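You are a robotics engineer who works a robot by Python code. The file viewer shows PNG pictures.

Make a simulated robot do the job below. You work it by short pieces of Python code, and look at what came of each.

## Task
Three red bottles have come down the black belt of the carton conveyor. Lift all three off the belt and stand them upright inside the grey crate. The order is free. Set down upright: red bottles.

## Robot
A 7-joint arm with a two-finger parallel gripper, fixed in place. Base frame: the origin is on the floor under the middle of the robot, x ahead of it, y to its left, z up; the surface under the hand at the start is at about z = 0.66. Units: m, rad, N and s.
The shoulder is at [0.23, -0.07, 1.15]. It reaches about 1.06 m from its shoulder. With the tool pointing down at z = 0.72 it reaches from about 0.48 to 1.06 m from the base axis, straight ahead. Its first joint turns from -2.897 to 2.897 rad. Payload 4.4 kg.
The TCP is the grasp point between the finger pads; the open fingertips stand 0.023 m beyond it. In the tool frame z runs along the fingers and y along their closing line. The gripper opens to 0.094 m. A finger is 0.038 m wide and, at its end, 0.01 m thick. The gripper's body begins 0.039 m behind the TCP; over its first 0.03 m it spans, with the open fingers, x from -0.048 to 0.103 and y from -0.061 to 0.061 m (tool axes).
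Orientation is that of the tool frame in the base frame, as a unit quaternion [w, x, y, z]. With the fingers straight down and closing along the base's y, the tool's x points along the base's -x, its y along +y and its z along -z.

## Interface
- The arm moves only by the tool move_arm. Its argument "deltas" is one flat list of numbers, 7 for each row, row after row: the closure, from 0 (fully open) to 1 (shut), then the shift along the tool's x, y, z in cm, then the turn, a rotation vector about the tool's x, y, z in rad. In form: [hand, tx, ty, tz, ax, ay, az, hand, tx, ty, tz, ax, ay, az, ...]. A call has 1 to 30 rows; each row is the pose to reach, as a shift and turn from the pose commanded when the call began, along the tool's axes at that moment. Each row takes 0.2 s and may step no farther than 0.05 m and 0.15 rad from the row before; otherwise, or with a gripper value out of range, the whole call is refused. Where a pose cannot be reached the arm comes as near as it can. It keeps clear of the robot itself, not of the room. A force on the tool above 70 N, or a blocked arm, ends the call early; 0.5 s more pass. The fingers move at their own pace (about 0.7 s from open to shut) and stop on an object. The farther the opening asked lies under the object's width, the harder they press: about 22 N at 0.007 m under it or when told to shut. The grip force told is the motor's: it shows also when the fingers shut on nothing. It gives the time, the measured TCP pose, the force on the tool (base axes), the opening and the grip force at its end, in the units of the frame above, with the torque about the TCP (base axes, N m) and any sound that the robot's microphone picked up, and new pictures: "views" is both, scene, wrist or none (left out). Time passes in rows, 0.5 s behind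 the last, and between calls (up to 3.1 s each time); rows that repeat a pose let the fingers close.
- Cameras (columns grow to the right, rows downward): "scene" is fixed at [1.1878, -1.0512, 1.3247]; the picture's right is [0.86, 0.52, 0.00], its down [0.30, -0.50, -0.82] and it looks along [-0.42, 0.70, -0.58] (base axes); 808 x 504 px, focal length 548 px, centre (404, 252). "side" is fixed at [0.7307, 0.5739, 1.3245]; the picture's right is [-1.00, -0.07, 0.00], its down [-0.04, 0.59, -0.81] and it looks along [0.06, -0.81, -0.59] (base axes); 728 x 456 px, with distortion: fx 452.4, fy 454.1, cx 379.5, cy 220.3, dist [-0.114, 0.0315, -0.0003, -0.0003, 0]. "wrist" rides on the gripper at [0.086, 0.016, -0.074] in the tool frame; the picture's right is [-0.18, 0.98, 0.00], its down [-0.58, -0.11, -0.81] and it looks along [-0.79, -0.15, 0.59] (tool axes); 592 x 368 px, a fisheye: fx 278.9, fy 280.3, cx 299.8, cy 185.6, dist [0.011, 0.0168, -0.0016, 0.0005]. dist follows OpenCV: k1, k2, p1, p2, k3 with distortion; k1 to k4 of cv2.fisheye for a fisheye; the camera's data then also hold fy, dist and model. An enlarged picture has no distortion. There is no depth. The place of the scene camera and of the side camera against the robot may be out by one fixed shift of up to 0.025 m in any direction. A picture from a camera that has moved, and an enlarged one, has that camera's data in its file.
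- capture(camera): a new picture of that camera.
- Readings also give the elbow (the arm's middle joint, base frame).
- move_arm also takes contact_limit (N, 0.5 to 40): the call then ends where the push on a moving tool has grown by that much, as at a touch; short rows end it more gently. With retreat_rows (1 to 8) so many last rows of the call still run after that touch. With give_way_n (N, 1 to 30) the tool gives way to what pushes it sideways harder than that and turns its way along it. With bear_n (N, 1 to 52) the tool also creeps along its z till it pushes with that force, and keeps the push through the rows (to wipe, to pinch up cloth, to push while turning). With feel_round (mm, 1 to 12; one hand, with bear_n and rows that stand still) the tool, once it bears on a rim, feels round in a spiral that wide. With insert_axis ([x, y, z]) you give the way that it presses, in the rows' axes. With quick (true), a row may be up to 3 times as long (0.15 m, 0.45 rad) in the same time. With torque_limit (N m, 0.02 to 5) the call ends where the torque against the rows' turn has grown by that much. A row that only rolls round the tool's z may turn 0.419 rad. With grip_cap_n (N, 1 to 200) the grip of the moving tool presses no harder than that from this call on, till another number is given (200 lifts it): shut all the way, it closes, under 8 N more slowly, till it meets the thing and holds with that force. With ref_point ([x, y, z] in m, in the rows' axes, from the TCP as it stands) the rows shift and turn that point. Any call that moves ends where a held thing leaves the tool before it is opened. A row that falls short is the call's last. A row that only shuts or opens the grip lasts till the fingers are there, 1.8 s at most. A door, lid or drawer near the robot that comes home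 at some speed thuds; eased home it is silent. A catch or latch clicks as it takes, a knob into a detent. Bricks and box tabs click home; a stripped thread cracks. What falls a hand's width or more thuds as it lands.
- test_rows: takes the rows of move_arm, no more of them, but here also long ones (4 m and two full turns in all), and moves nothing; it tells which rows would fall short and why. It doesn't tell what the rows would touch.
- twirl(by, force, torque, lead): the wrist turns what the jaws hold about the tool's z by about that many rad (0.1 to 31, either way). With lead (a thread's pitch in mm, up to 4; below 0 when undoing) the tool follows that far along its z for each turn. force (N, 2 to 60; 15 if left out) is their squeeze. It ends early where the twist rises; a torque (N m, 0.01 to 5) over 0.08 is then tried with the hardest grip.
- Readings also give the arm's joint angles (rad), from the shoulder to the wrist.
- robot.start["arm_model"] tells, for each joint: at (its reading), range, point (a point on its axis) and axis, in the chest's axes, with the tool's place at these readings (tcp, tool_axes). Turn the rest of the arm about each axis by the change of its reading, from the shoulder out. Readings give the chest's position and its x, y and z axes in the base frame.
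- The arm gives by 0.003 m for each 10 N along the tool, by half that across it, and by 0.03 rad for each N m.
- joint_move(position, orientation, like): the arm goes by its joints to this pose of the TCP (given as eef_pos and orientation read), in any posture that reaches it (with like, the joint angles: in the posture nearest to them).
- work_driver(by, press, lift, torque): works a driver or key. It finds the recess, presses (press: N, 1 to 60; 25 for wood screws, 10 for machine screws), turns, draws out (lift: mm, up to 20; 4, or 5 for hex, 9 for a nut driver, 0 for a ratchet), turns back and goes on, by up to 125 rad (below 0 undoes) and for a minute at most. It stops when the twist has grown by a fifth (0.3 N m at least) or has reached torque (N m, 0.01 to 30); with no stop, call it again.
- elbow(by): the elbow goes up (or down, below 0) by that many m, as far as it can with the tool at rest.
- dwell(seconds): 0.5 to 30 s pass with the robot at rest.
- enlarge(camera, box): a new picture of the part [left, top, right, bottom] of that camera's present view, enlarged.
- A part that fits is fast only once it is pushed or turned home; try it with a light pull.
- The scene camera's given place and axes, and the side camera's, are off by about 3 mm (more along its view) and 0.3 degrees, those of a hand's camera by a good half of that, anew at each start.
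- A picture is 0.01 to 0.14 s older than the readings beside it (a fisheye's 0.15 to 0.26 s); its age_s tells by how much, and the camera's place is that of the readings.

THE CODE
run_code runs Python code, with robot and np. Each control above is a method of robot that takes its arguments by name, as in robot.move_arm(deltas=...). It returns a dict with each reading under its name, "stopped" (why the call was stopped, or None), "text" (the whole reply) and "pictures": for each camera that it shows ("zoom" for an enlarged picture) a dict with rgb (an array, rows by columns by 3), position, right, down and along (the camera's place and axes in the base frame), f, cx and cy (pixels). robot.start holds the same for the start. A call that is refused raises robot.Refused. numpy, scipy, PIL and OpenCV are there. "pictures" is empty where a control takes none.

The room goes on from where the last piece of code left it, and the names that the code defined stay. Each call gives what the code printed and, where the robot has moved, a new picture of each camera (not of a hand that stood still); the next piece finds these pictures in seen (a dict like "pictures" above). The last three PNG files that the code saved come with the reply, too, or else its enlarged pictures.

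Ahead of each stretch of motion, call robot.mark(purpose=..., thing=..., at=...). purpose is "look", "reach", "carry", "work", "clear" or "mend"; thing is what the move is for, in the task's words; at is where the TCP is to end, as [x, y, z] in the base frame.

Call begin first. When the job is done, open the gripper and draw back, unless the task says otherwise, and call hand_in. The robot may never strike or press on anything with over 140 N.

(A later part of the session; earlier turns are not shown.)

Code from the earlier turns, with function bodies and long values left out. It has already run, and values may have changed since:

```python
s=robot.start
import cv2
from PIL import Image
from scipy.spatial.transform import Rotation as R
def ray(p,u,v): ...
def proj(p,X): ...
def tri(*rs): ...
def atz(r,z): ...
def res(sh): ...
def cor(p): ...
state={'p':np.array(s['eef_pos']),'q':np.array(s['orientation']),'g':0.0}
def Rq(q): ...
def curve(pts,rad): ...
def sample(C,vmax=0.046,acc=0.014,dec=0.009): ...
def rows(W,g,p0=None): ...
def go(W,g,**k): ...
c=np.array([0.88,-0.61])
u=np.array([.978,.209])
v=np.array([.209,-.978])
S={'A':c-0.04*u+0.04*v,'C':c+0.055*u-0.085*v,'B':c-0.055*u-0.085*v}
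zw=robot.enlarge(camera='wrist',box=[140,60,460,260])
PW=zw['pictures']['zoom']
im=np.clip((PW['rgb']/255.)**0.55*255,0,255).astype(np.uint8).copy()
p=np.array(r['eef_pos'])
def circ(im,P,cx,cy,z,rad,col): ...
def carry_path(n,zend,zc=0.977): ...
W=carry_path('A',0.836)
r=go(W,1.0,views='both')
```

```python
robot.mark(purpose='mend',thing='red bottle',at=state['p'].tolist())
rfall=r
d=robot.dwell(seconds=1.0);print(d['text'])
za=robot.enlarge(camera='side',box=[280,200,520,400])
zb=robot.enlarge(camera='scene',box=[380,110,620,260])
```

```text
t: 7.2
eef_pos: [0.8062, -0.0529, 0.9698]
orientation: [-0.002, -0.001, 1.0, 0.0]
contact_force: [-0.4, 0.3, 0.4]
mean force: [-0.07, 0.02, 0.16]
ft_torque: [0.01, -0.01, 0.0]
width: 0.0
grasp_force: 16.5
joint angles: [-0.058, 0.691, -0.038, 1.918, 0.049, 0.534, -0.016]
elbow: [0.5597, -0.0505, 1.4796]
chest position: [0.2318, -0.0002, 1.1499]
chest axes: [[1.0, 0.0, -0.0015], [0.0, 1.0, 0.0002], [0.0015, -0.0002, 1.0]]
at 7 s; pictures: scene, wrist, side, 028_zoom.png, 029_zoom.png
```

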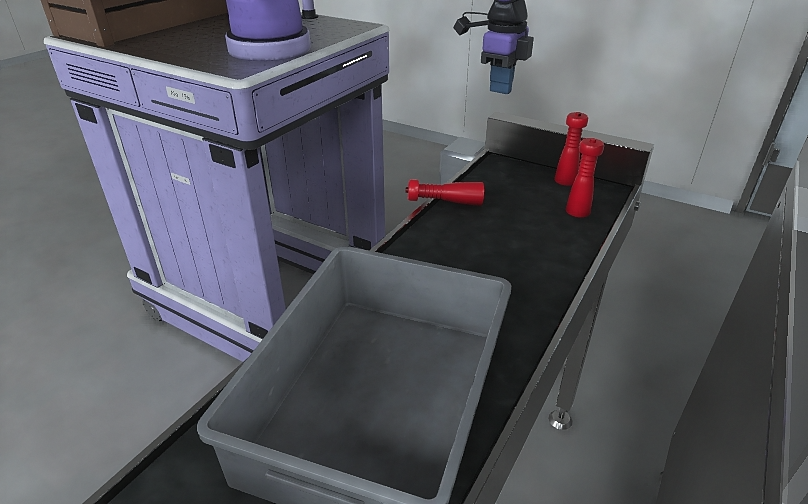

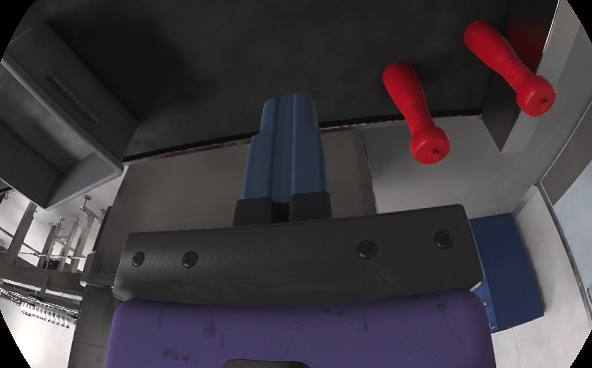

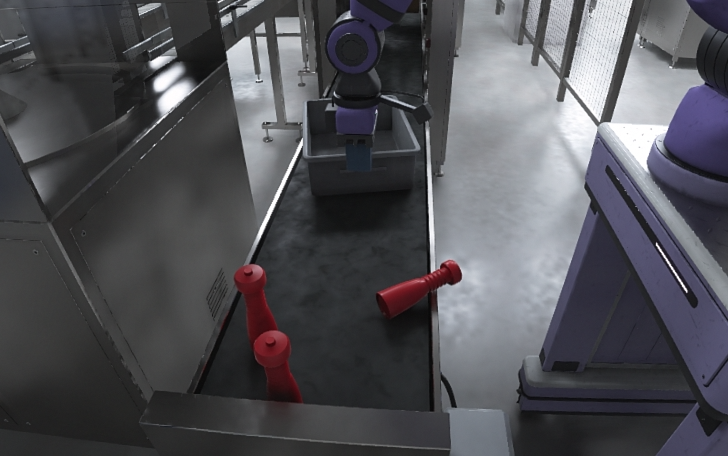

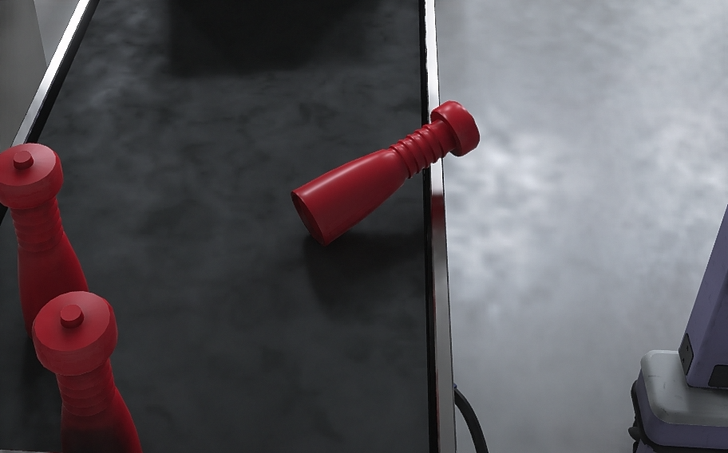

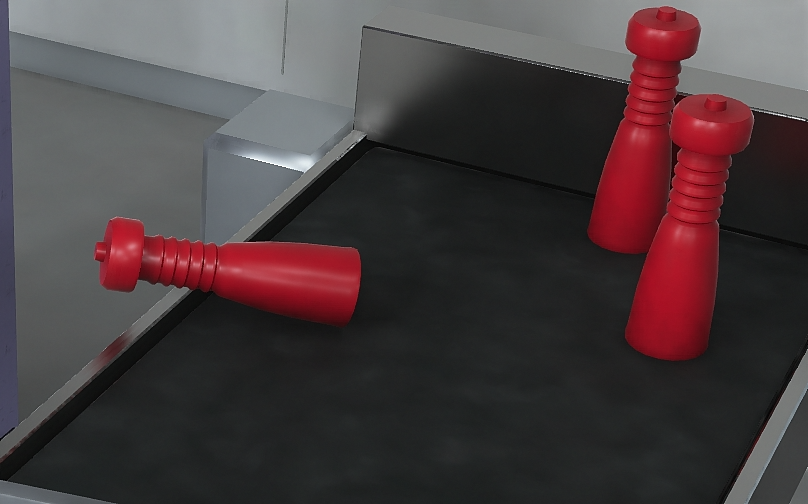

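```python
Qa,Qb=cor(za['pictures']['zoom']),cor(zb['pictures']['zoom'])
print('cap',tri(ray(Qa,456,129),ray(Qb,122,255)),'base',tri(ray(Qa,309,219),ray(Qb,352,287)))
za=robot.enlarge(camera='side',box=[280,200,520,400])
zb=robot.enlarge(camera='scene',box=[380,110,620,260])
print(zb['text'])
```

```text
cap (array([ 0.651 , -0.1055,  0.7212]), [0.00037819402400831296, 0.0003781940240084515]) base (array([ 0.7774, -0.0153,  0.6907]), [0.0014856571411474956, 0.0014856571411476205])
3.36 times; it has an f, cx and cy of its own
at 8 s; pictures: 031_zoom.png, 032_zoom.png
```

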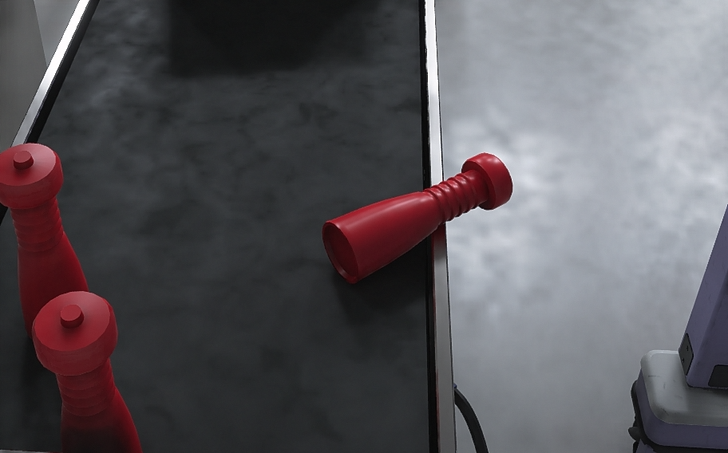

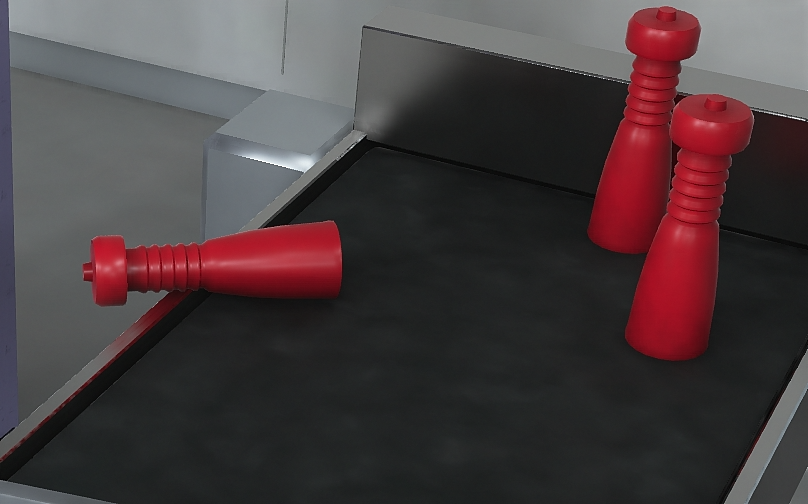

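```python
za=robot.enlarge(camera='side',box=[280,200,520,400])
zb=robot.enlarge(camera='scene',box=[380,110,620,260])
```

```text
at 8 s; pictures: 033_zoom.png, 034_zoom.png
```

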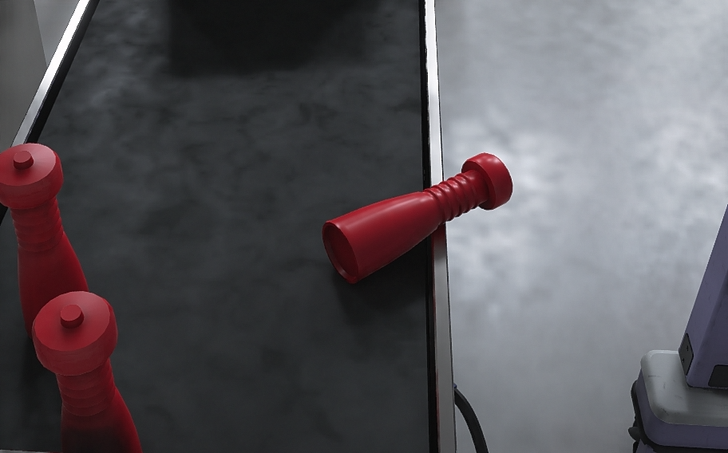

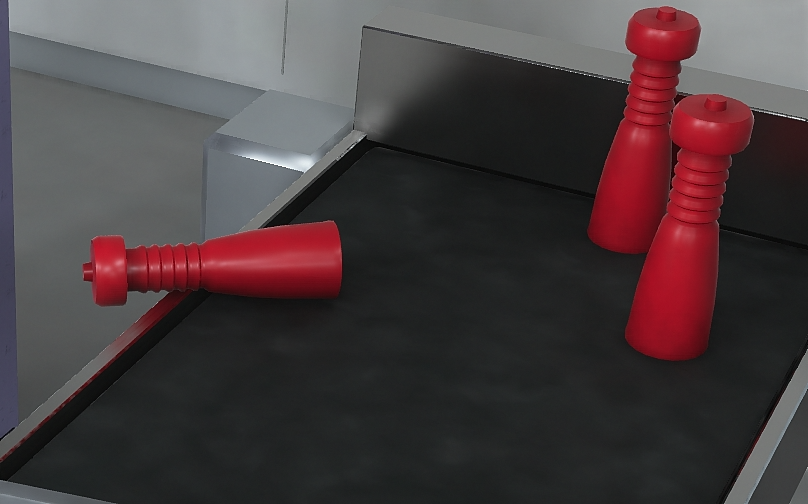

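```python
za=robot.enlarge(camera='side',box=[370,260,495,340])
zb=robot.enlarge(camera='scene',box=[380,150,515,234])
zc_=robot.enlarge(camera='wrist',box=[360,50,480,175])
Qa,Qb=cor(za['pictures']['zoom']),cor(zb['pictures']['zoom']);Qc=zc_['pictures']['zoom']
```

```text
at 8 s; pictures: 035_zoom.png, 036_zoom.png, 037_zoom.png
```

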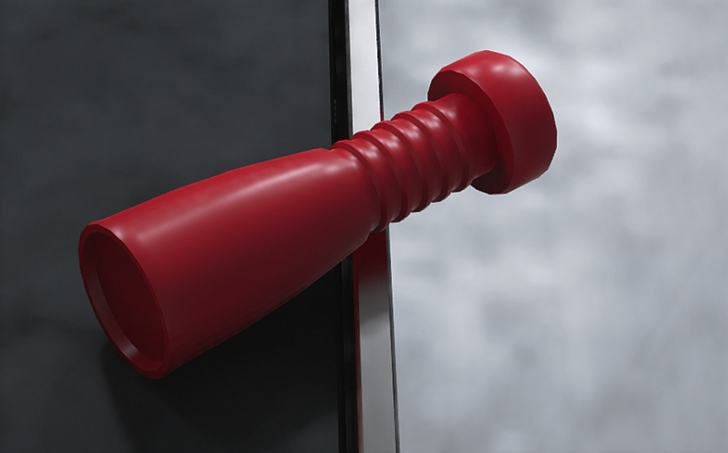

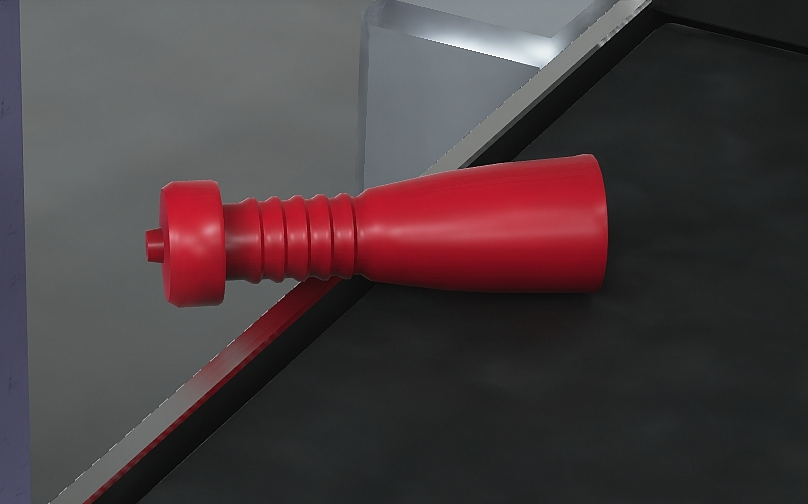

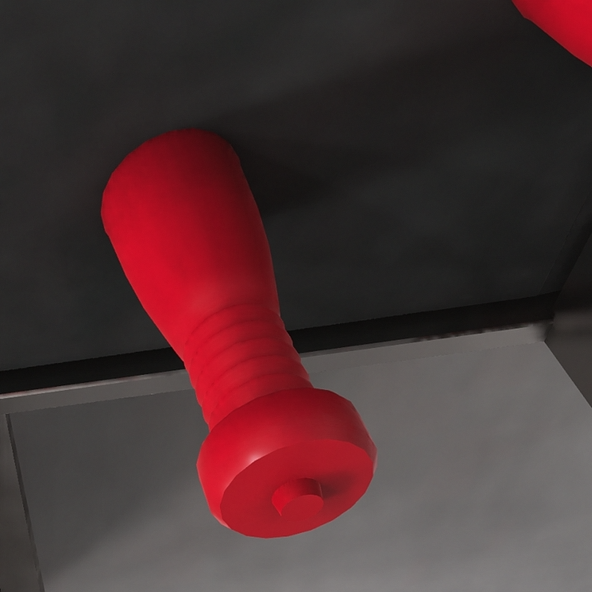

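```python
base,e1=tri(ray(Qa,125,301),ray(Qb,594,223));capb,e2=tri(ray(Qa,468,127),ray(Qb,221,242))
print(base,e1,capb,e2);ax=(capb-base);print(np.linalg.norm(ax));ax/=np.linalg.norm(ax);print(ax)
def mask(P):
    im=P['rgb'].astype(int);return (im[...,0]>1.25*im[...,1]+10)
m=mask(Qb);prof=[]
for h in np.arange(0.0,0.18,0.002):
    X=base+ax*h;uu,vv=proj(Qb,X)[0];w=np.where(m[150:308,int(round(uu))])[0]+150
    if len(w):
        sc=((X-Qb['position'])@Qb['along'])/Qb['f']
        print(round(h,3),int(uu),round((vv-w.min())*sc,4),round((w.max()-vv)*sc,4),end=' | ')
print()
def plane(P,a,b):
    o,d1=ray(P,*a);_,d2=ray(P,*b);n=np.cross(d1,d2);n/=np.linalg.norm(n);return n,n@o
def line_at_y(p1,p2,y):
    return np.linalg.solve(np.array([p1[0],p2[0],[0,1,0]]),[p1[1],p2[1],y])
for nm,a,b in (('outer',((379,0),(400,452)),((51,502),(612,5))),('inner top',((348,0),(362,452)),((84,502),(640,5))),('inner2',((343,0),(357,452)),((98,502),(651,5))),('belt edge',((329,0),(339,452)),((138,502),(660,25)))):
    print(nm,[line_at_y(plane(Qa,*a),plane(Qb,*b),y) for y in (-0.1,0.0)])
Image.fromarray(rfall['pictures']['wrist']['rgb']).save('f.png');print([ (k,p['age_s']) for k,p in rfall['pictures'].items()])
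```

```text
[0.749  0.0183 0.6884] [0.0015389124895472375, 0.0015389124895473678] [ 0.6323 -0.0705  0.6887] [0.0008177891601011418, 0.0008177891601010556]
0.1465966010617356
[-0.7956 -0.6059  0.002 ]
0.0 590 0.0269 0.0275 | 0.002 585 0.027 0.027 | 0.004 580 0.0267 0.0269 | 0.006 575 0.0264 0.0268 | 0.008 570 0.0262 0.0267 | 0.01 565 0.0263 0.0266 | 0.012 560 0.026 0.0265 | 0.014 555 0.0261 0.0264 | 0.016 550 0.0258 0.0263 | 0.018 545 0.0259 0.0262 | 0.02 540 0.0256 0.0261 | 0.022 535 0.0257 0.026 | 0.024 530 0.0254 0.0259 | 0.026 525 0.0255 0.0258 | 0.028 519 0.0256 0.0257 | 0.03 514 0.0253 0.0256 | 0.032 509 0.0254 0.0255 | 0.034 504 0.0251 0.0253 | 0.036 499 0.0252 0.0252 | 0.038 494 0.0249 0.0251 | 0.04 489 0.0246 0.025 | 0.042 484 0.0247 0.0249 | 0.044 479 0.0244 0.0248 | 0.046 474 0.0241 0.0243 | 0.048 469 0.0238 0.0242 | 0.05 464 0.0235 0.0241 | 0.052 459 0.0232 0.024 | 0.054 454 0.0229 0.0239 | 0.056 449 0.0227 0.0234 | 0.058 444 0.0224 0.0233 | 0.06 439 0.0221 0.0228 | 0.062 434 0.0218 0.0227 | 0.064 429 0.0215 0.0222 | 0.066 424 0.0212 0.0217 | 0.068 419 0.0209 0.0216 | 0.07 414 0.0206 0.0211 | 0.072 408 0.0203 0.021 | 0.074 403 0.0196 0.0205 | 0.076 398 0.0194 0.02 | 0.078 393 0.0191 0.0199 | 0.08 388 0.0188 0.0194 | 0.082 383 0.0185 0.0193 | 0.084 378 0.0182 0.0192 | 0.086 373 0.0179 0.0187 | 0.088 368 0.0172 0.0174 | 0.09 363 0.0162 0.0158 | 0.092 358 0.0147 0.0153 | 0.094 353 0.0144 0.016 | 0.096 348 0.0157 0.0166 | 0.098 343 0.0162 0.0165 | 0.1 337 0.0155 0.0184 | 0.102 332 0.0144 0.0198 | 0.104 327 0.0145 0.0217 | 0.106 322 0.0162 0.0231 | 0.108 317 0.0163 0.0249 | 0.11 312 0.0148 0.0268 | 0.112 307 0.0145 0.0275 | 0.114 302 0.0154 0.0273 | 0.116 297 0.0163 0.0272 | 0.118 292 0.0156 0.0271 | 0.12 287 0.0146 0.027 | 0.122 281 0.0147 0.0269 | 0.124 276 0.0159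 0.0268 | 0.126 271 0.016 0.0267 | 0.128 266 0.015 0.0149 | 0.13 261 0.0147 0.0148 | 0.132 256 0.0155 0.0167 | 0.134 251 0.016 0.0162 | 0.136 246 0.0157 0.0149 | 0.138 241 0.0147 0.014 | 0.14 236 0.0144 0.0139 | 0.142 230 0.0145 0.0138 | 0.144 225 0.0142 0.0149 | 0.146 220 0.017 0.0233 | 0.148 215 0.0229 0.0236 | 0.15 210 0.0238 0.0239 | 0.152 205 0.0239 0.0238 | 0.154 200 0.024 0.0241 | 0.156 195 0.0241 0.0243 | 0.158 189 0.0238 0.0246 | 0.16 184 0.0239 0.0245 | 0.162 179 0.024 0.0244 | 0.164 174 0.0241 0.0239 | 0.166 169 0.0234 0.0226 | 0.168 164 0.022 0.0191 | 0.17 159 0.0167 0.0069 | 0.172 154 0.0059 0.0065 | 0.174 148 0.0057 0.0063 | 
outer [array([ 0.6585, -0.1   ,  0.6694]), array([0.6586, 0.    , 0.6696])]
inner top [array([ 0.6706, -0.1   ,  0.6717]), array([0.6707, 0.    , 0.6717])]
inner2 [array([ 0.6722, -0.1   ,  0.6683]), array([0.672 , 0.    , 0.6681])]
belt edge [array([ 0.6769, -0.1   ,  0.6589]), array([0.6769, 0.    , 0.6589])]
[('scene', 0.111), ('wrist', 0.164)]
at 8 s; pictures: f.png
```

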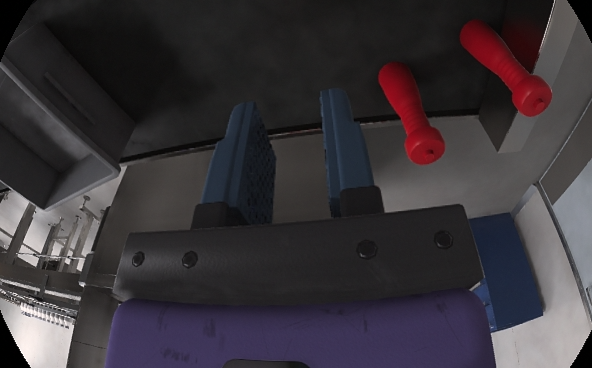

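```python
from scipy.spatial.transform import Slerp
UP=np.array([0,0,1.])
state['p']=np.array([0.8064,-0.0527,0.9698]);state['R']=Rq([-0.002,-0.001,1.0,0.0005])
def rows6(W,Rs,g,p0=None,R0=None):
    p0=state['p'] if p0 is None else p0;R0=state['R'] if R0 is None else R0
    g=np.broadcast_to(g,(len(W),));o=[]
    for w,Ri,gi in zip(W,Rs,g): o+=[float(gi),*map(float,R0.inv().apply(w-p0)*100),*map(float,(R0.inv()*Ri).as_rotvec())]
    return o
def go6(W,Rs,g,**k):
    r=robot.move_arm(deltas=rows6(W,Rs,g),**k)
    if r['stopped']: state['p']=np.array(r['eef_pos']);state['R']=Rq(r['orientation'])
    else: state['p']=np.array(W[-1]);state['R']=Rs[-1]
    print(r['text']);print('err',np.array(r['eef_pos'])-W[-1],(Rq(r['orientation'])*Rs[-1].inv()).as_rotvec());return r
def neck_grasp(base,a,side,th,hK=0.130,dK=0.019):
    # a: base->cap ; side: unit normal from bottle toward the hand
    z=-np.sin(th)*a-np.cos(th)*side;x=np.cos(th)*a-np.sin(th)*side;y=np.cross(z,x)
    K=base+hK*a-dK*side
    return K-0.023*z-0.019*x,R.from_matrix(np.stack([x,y,z],1))
def box(x,y,z,n=7):
    return np.array(np.meshgrid(np.linspace(*x,n),np.linspace(*y,n),np.linspace(*z,n))).reshape(3,-1).T
def fingers(w):
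    o=[]
    for sg in (-1,1):
        o+=[box((-.019,.019),(sg*w/2,sg*(w/2+.010)),(0.0,.023),15),box((-.019,.019),(sg*w/2,sg*(w/2+.015)),(-.039,.003))]
    return np.vstack(o)
def rail_clear(P):
    def dbox(P,x0,x1,zt):
        dx=np.maximum(x0-P[:,0],P[:,0]-x1);dz=P[:,2]-zt
        return np.where((dx>0)|(dz>0),np.hypot(np.maximum(dx,0),np.maximum(dz,0)),np.maximum(dx,dz))
    return min(dbox(P,.6585,.672,.6717).min(),dbox(P,.66,1.1,.661).min())
a=ax.copy();a[2]=0;a/=np.linalg.norm(a);n=np.cross(UP,a);print(n)
for thd in (20,23):
  for phd in (0,10,15,20,25):
    ph=np.radians(phd);side=np.cos(ph)*UP-np.sin(ph)*n
    out=[]
    for dK in (0.015,0.017,0.019,0.021):
        p,Rg=neck_grasp(base,a,side,np.radians(thd),0.129,dK)
        out.append(round(min(rail_clear(p+Rg.apply(fingers(w))) for w in np.linspace(.03,.062,9)),4))
    print(thd,phd,out)
th=np.radians(20);ph=np.radians(15);side=np.cos(ph)*UP-np.sin(ph)*n
pg,Rg=neck_grasp(base,a,side,th,0.129,0.019);print(pg,Rg.as_matrix())
def dirv(d): return np.array([np.cos(np.radians(d)),np.sin(np.radians(d)),0])
pu,Ru=neck_grasp(np.array([0.77,-0.10,0.675]),UP,dirv(100),th,0.129,0.019)
SA=c-0.02*u+0.10*v
pp,Rp=neck_grasp(np.r_[SA,0.665],UP,dirv(102),th,0.129,0.019)
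W=[pg-0.06*Rg.as_matrix()[:,2],pg,pg+[0,0,.02],pu,pu+[0,-.1,.16],pp+[0,0,.16],pp];Rs=[Rg,Rg,Rg,Ru,Rp,Rp,Rp]
print(np.array(W));print(robot.test_rows(deltas=rows6(W,Rs,0))['text'])
```

```text
[ 0.6059 -0.7956  0.    ]
20 0 [np.float64(0.0017), np.float64(-0.0003), np.float64(-0.0023), np.float64(-0.0043)]
20 10 [np.float64(0.0048), np.float64(0.0029), np.float64(0.0009), np.float64(-0.0007)]
20 15 [np.float64(0.0062), np.float64(0.0043), np.float64(0.0023), np.float64(0.0003)]
20 20 [np.float64(0.0042), np.float64(0.0023), np.float64(0.0005), np.float64(-0.0009)]
20 25 [np.float64(0.0016), np.float64(-0.0001), np.float64(-0.0013), np.float64(-0.0026)]
23 0 [np.float64(0.0017), np.float64(-0.0003), np.float64(-0.0023), np.float64(-0.0043)]
23 10 [np.float64(0.0048), np.float64(0.0029), np.float64(0.0009), np.float64(-0.0007)]
23 15 [np.float64(0.0062), np.float64(0.0043), np.float64(0.0023), np.float64(0.0003)]
23 20 [np.float64(0.0061), np.float64(0.0043), np.float64(0.0025), np.float64(0.0007)]
23 25 [np.float64(0.0036), np.float64(0.0018), np.float64(0.0001), np.float64(-0.0012)]
[ 0.6529 -0.0519  0.6972] [[-0.694  -0.5852  0.4195]
 [-0.6397  0.7685  0.0137]
 [-0.3304 -0.2588 -0.9077]]
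[[ 0.6277 -0.0528  0.7517]
 [ 0.6529 -0.0519  0.6972]
 [ 0.6529 -0.0519  0.7172]
 [ 0.7684 -0.091   0.794 ]
 [ 0.7684 -0.191   0.954 ]
 [ 0.8794 -0.7031  0.944 ]
 [ 0.8794 -0.7031  0.784 ]]
every row is in reach
at 8 s; pictures: scene, wrist, side
```

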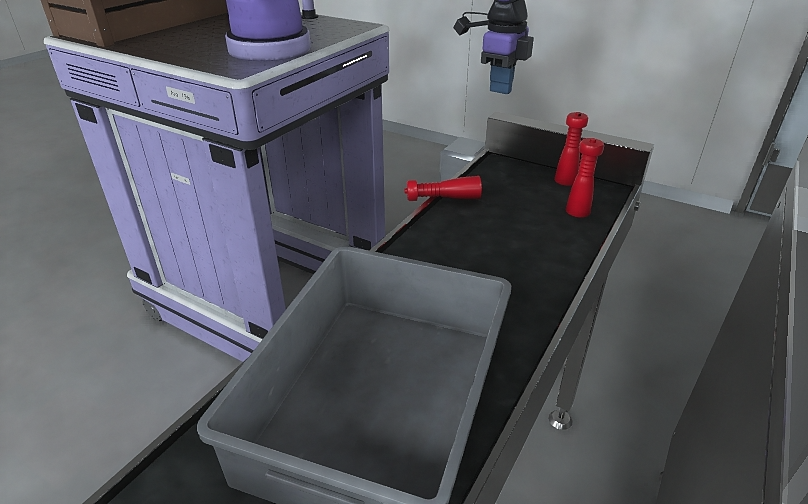

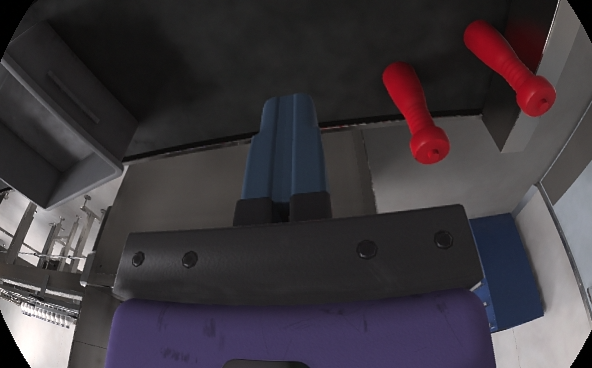

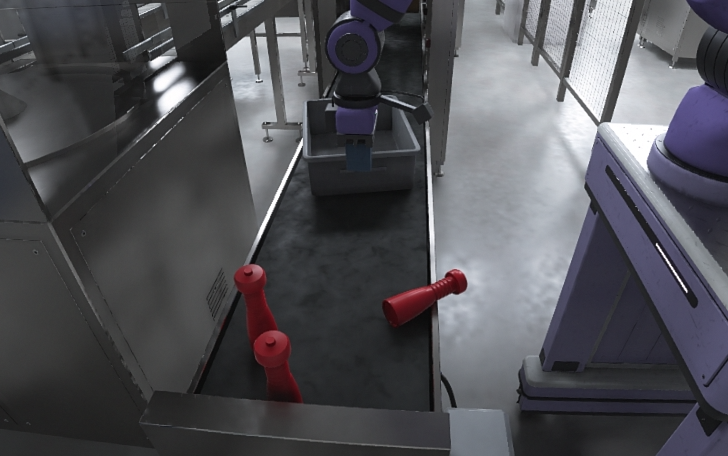

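```python
sc_,sd_=cor(seen['scene']),cor(seen['side'])
print('cart corner',tri(ray(sc_,244,86),ray(sd_,601,126)))
th=np.radians(22);ph=np.radians(17);side=np.cos(ph)*UP-np.sin(ph)*n
pg,Rg=neck_grasp(base,a,side,th,0.129,0.019);zt=Rg.as_matrix()[:,2]
def smooth(t): t=np.clip(t,0,1);return t*t*(3-2*t)
def check(W,Rs):
    P=np.vstack([state['p'],W]);Q=[state['R']]+list(Rs)
    print(len(W),'rows; max step',np.linalg.norm(np.diff(P,axis=0),axis=1).max(),max((Q[i].inv()*Q[i+1]).magnitude() for i in range(len(W))))
W=sample(curve([state['p'],pg-0.12*zt,pg-0.055*zt],[(0.12,0.055)]))
sl=Slerp([0,1],R.concatenate([state['R'],Rg]));Rs=[sl(float(smooth((i+1)/(len(W)-2)))) for i in range(len(W))]
check(W,Rs)
gopen=1-0.062/0.094
robot.mark(purpose='mend',thing='fallen red bottle',at=pg.tolist())
r=go6(W,Rs,gopen,views='both')
def draw_bottle(P,base,a,name,extra=None,gam=0.6):
    im=np.clip((P['rgb']/255.)**gam*255,0,255).astype(np.uint8).copy()
    e1=np.cross(a,[0.3,0.5,0.8]);e1/=np.linalg.norm(e1);e2=np.cross(a,e1);t=np.linspace(0,2*np.pi,36)[:,None]
    for h,rad,col in ((0,.027,(255,255,0)),(.087,.018,(0,255,255)),(.147,.024,(0,255,0)),(.164,.024,(255,255,0))):
        for uu,vv in proj(P,base+a*h+rad*(np.cos(t)*e1+np.sin(t)*e2)): cv2.circle(im,(int(round(uu)),int(round(vv))),1,col,-1)
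    if extra is not None:
        for uu,vv in proj(P,extra): cv2.circle(im,(int(round(uu)),int(round(vv))),2,(255,0,255),-1)
    Image.fromarray(im).save(name)
def tips(r):
    w=r['width'];return np.array(r['eef_pos'])+Rq(r['orientation']).apply([[sx*.019,sy*(w/2+t),.023] for sx in (-1,1) for sy in (-1,1) for t in (0,.01)])
za=robot.enlarge(camera='side',box=[365,235,525,340]);zb=robot.enlarge(camera='scene',box=[350,125,515,230]);zw=robot.enlarge(camera='wrist',box=[130,0,450,220])
Qa,Qb,Qw=cor(za['pictures']['zoom']),cor(zb['pictures']['zoom']),zw['pictures']['zoom']
rail=np.array([[x,y,.6715] for x in (.6585,.671) for y in np.arange(-.12,.03,.01)])
for P,nm in ((Qa,'a.png'),(Qb,'b.png'),(Qw,'w.png')): draw_bottle(P,base,a,nm,np.vstack([tips(r),rail]))
```

```text
cart corner (array([ 0.342 , -0.2723,  0.9409]), [0.00039466414323991724, 0.00039466414323984504])
11 rows; max step 0.04540650873492044 0.14134029403741058
t: 10.6
eef_pos: [0.6288, -0.053, 0.7461]
orientation: [0.226, -0.334, 0.912, -0.075]
contact_force: [-0.1, 0.5, -0.7]
ft_torque: [0.02, 0.02, 0.0]
width: 0.0622
grasp_force: 0.0
joint angles: [-0.274, 1.178, -0.204, 2.4, -0.113, -0.909, -0.37]
elbow: [0.6597, 0.0424, 1.2911]
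joints allow a turn about the tool's z of: [4.887, -3.142]
chest position: [0.2317, -0.0, 1.1499]
chest axes: [[1.0, 0.0, -0.0015], [0.0, 1.0, 0.0001], [0.0015, -0.0001, 1.0]]
err [ 0.0024 -0.0002 -0.0001] [ 0.006   0.     -0.0053]
at 11 s; pictures: scene, wrist, side, a.png, b.png, w.png
```

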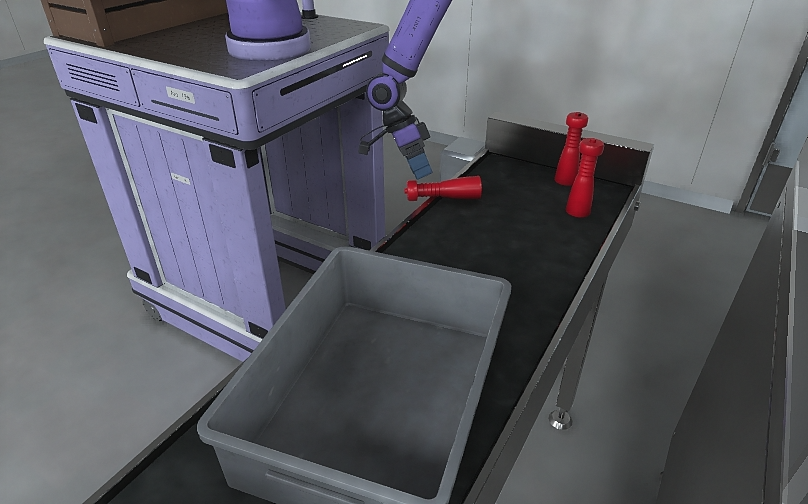

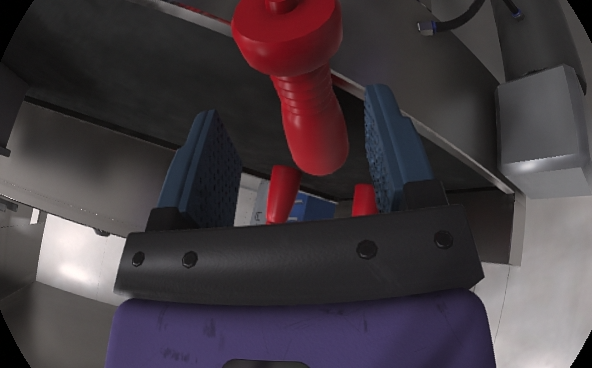

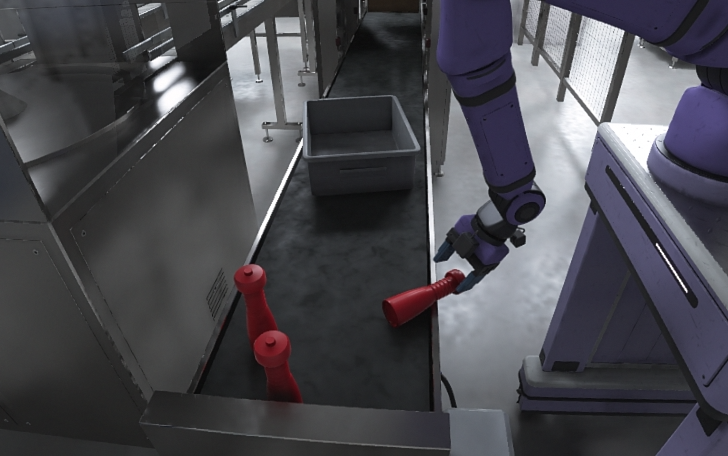

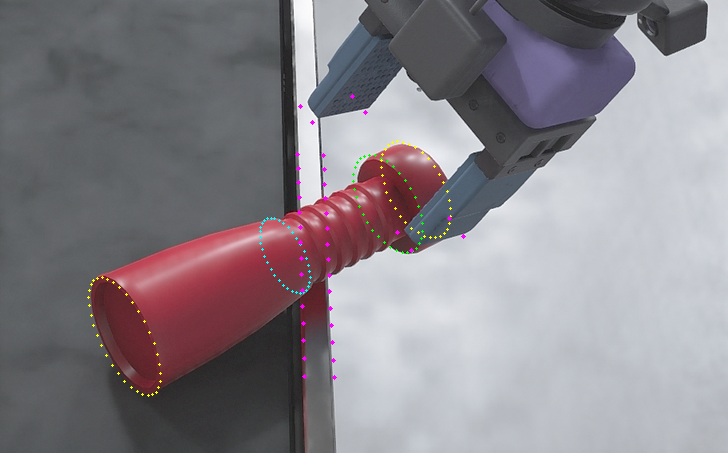

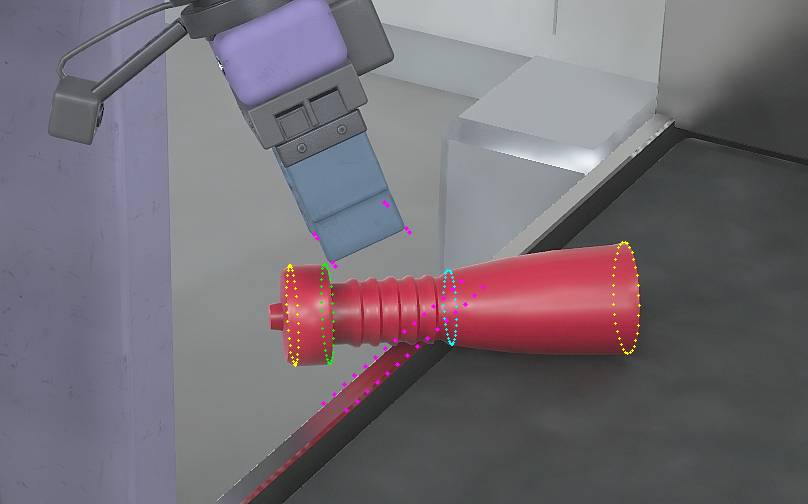

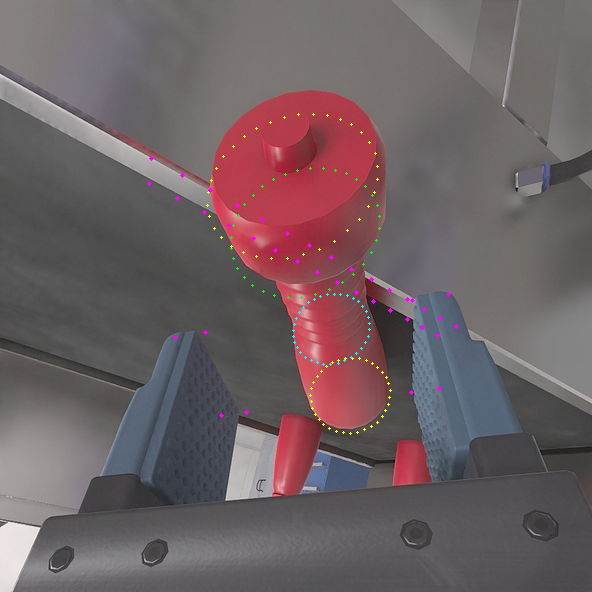

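```python
cw=robot.capture(camera='wrist');print(cw.keys(),cw['text'])
w0=s['pictures']['wrist'];R0=Rq(s['orientation'])
Rc_t=R0.as_matrix().T@np.stack([w0['right'],w0['down'],w0['along']],1);pc_t=R0.inv().apply(w0['position']-np.array(s['eef_pos']))
def pose_from_cam(P):
    Rm=R.from_matrix(np.stack([P['right'],P['down'],P['along']],1)@Rc_t.T);return P['position']-Rm.apply(pc_t),Rm
za=robot.enlarge(camera='side',box=[375,240,505,330]);zb=robot.enlarge(camera='scene',box=[370,135,505,220]);zw=robot.enlarge(camera='wrist',box=[170,0,430,200])
Qa,Qb,Qw=cor(za['pictures']['zoom']),cor(zb['pictures']['zoom']),zw['pictures']['zoom']
pn,Rn=pose_from_cam(Qw);print(pn,state['p'],(Rn*Rg.inv()).as_rotvec())
def tips2(p,Rm,w): return p+Rm.apply([[sx*.019,sy*(w/2+t),.023] for sx in (-1,1) for sy in (-1,1) for t in (0,.01)])
for P,nm in ((Qa,'a.png'),(Qb,'b.png'),(Qw,'w.png')): draw_bottle(P,base,a,nm,np.vstack([tips2(pn,Rn,.0622),rail]))
```

```text
dict_keys(['stopped', 'text', 'taken', 'pictures']) taken
[ 0.6262 -0.0533  0.7457] [ 0.6264 -0.0528  0.7462] [ 0.0031 -0.0006 -0.0032]
at 11 s; pictures: a.png, b.png, w.png
```

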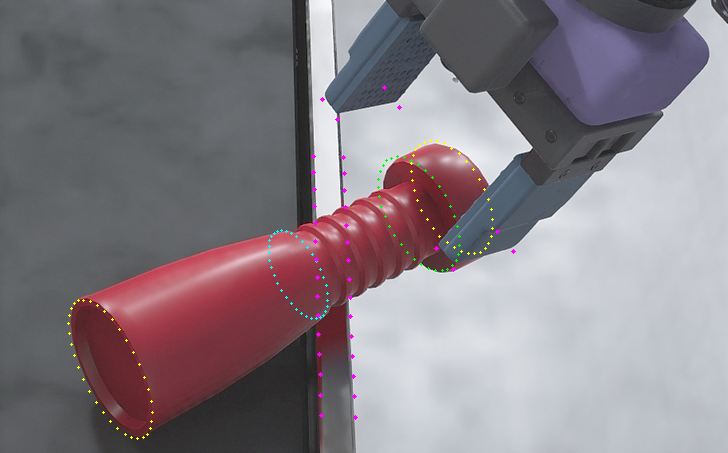

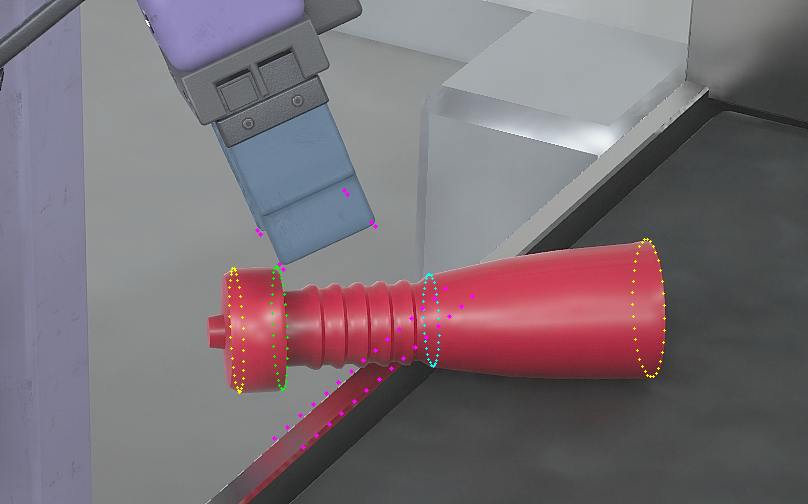

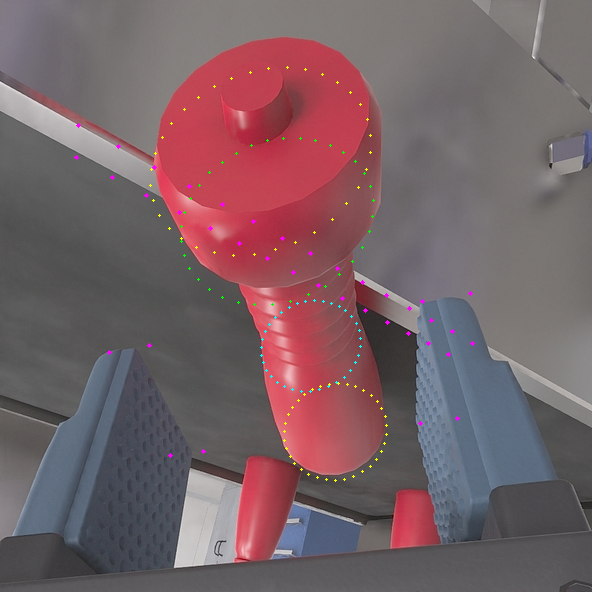

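```python
yt=Rg.as_matrix()[:,1]
base2=base+0.0015*yt-0.0015*side
pg,Rg=neck_grasp(base2,a,side,th,0.1295,0.019)
p0=state['p'].copy();W=[p0+(pg-p0)*t for t in np.linspace(0,1,12)[1:]]
r=go6(W,[Rg]*len(W),gopen,contact_limit=5,views='wrist')
```

```text
t: 13.2
eef_pos: [0.6532, -0.0534, 0.6946]
orientation: [0.225, -0.334, 0.912, -0.076]
contact_force: [-0.6, -0.6, 0.6]
ft_torque: [0.02, -0.01, 0.01]
width: 0.0622
grasp_force: 0.1
joint angles: [-0.262, 1.283, -0.192, 2.265, -0.106, -0.88, -0.365]
elbow: [0.6761, 0.0406, 1.242]
joints allow a turn about the tool's z of: [4.363, -2.967]
chest position: [0.2318, -0.0, 1.1499]
chest axes: [[1.0, 0.0, -0.0015], [0.0, 1.0, 0.0001], [0.0015, -0.0001, 1.0]]
err [ 0.0024 -0.0017 -0.001 ] [ 0.0035  0.0012 -0.0059]
at 13 s; pictures: scene, wrist, side
```

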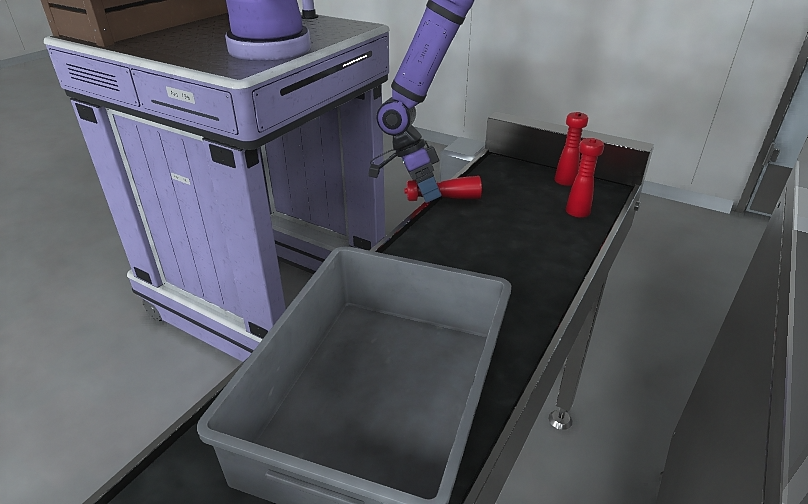

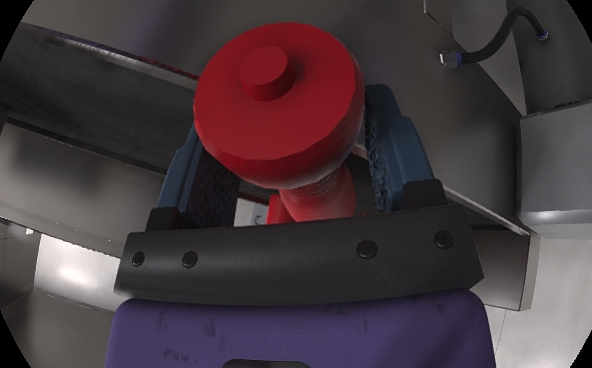

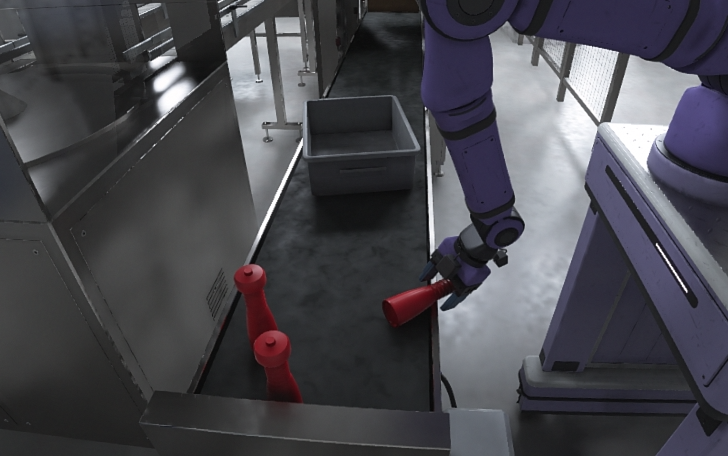

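```python
za=robot.enlarge(camera='side',box=[375,240,505,330]);zb=robot.enlarge(camera='scene',box=[370,135,505,220]);zw=robot.enlarge(camera='wrist',box=[170,30,430,230])
pn,Rn=pose_from_cam(zw['pictures']['zoom']);print(pn,pg)
```

```text
[ 0.6518 -0.0536  0.6955] [ 0.6508 -0.0517  0.6956]
at 13 s; pictures: 051_zoom.png, 052_zoom.png, 053_zoom.png
```

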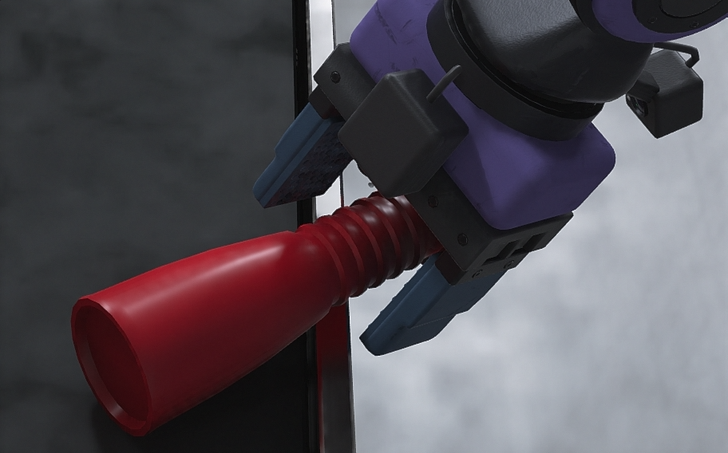

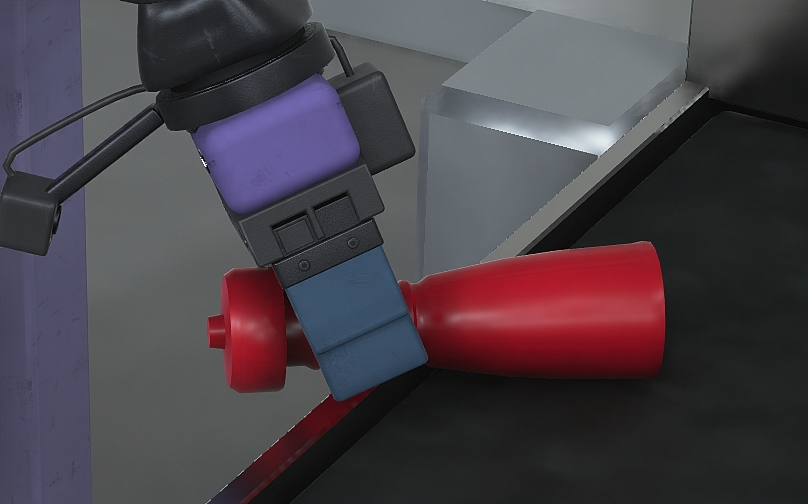

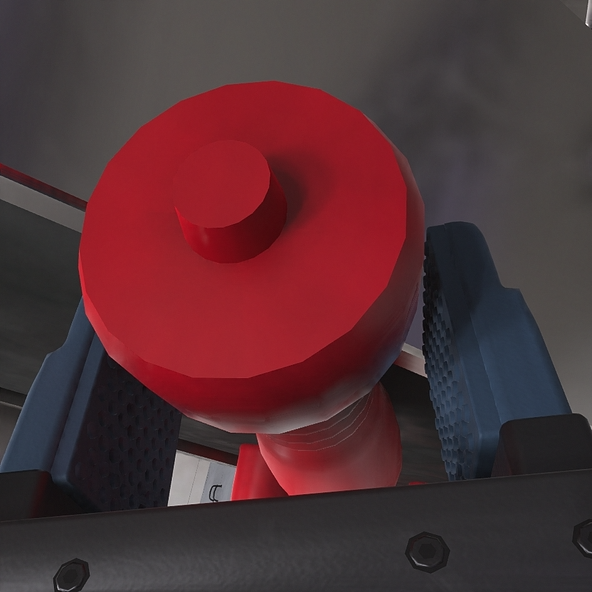

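```python
r=go6([state['p']],[Rg],1.0,views='wrist')
za=robot.enlarge(camera='side',box=[375,240,505,330]);zb=robot.enlarge(camera='scene',box=[370,135,505,220]);zw=robot.enlarge(camera='wrist',box=[170,30,430,230])
```

```text
t: 14.0
eef_pos: [0.6535, -0.0533, 0.6948]
orientation: [0.224, -0.335, 0.912, -0.075]
contact_force: [0.2, 0.2, 0.0]
mean force: [0.09, -0.07, 0.35]
ft_torque: [0.0, -0.01, 0.02]
width: 0.0295
grasp_force: 21.6
joint angles: [-0.26, 1.281, -0.192, 2.265, -0.108, -0.876, -0.365]
elbow: [0.6736, 0.041, 1.2449]
joints allow a turn about the tool's z of: [4.363, -2.967]
chest position: [0.2318, -0.0, 1.1499]
chest axes: [[1.0, 0.0, -0.0015], [0.0, 1.0, 0.0001], [0.0015, -0.0001, 1.0]]
err [ 0.0027 -0.0016 -0.0008] [ 0.0042  0.0038 -0.0038]
at 14 s; pictures: scene, wrist, side, 055_zoom.png, 056_zoom.png, 057_zoom.png
```

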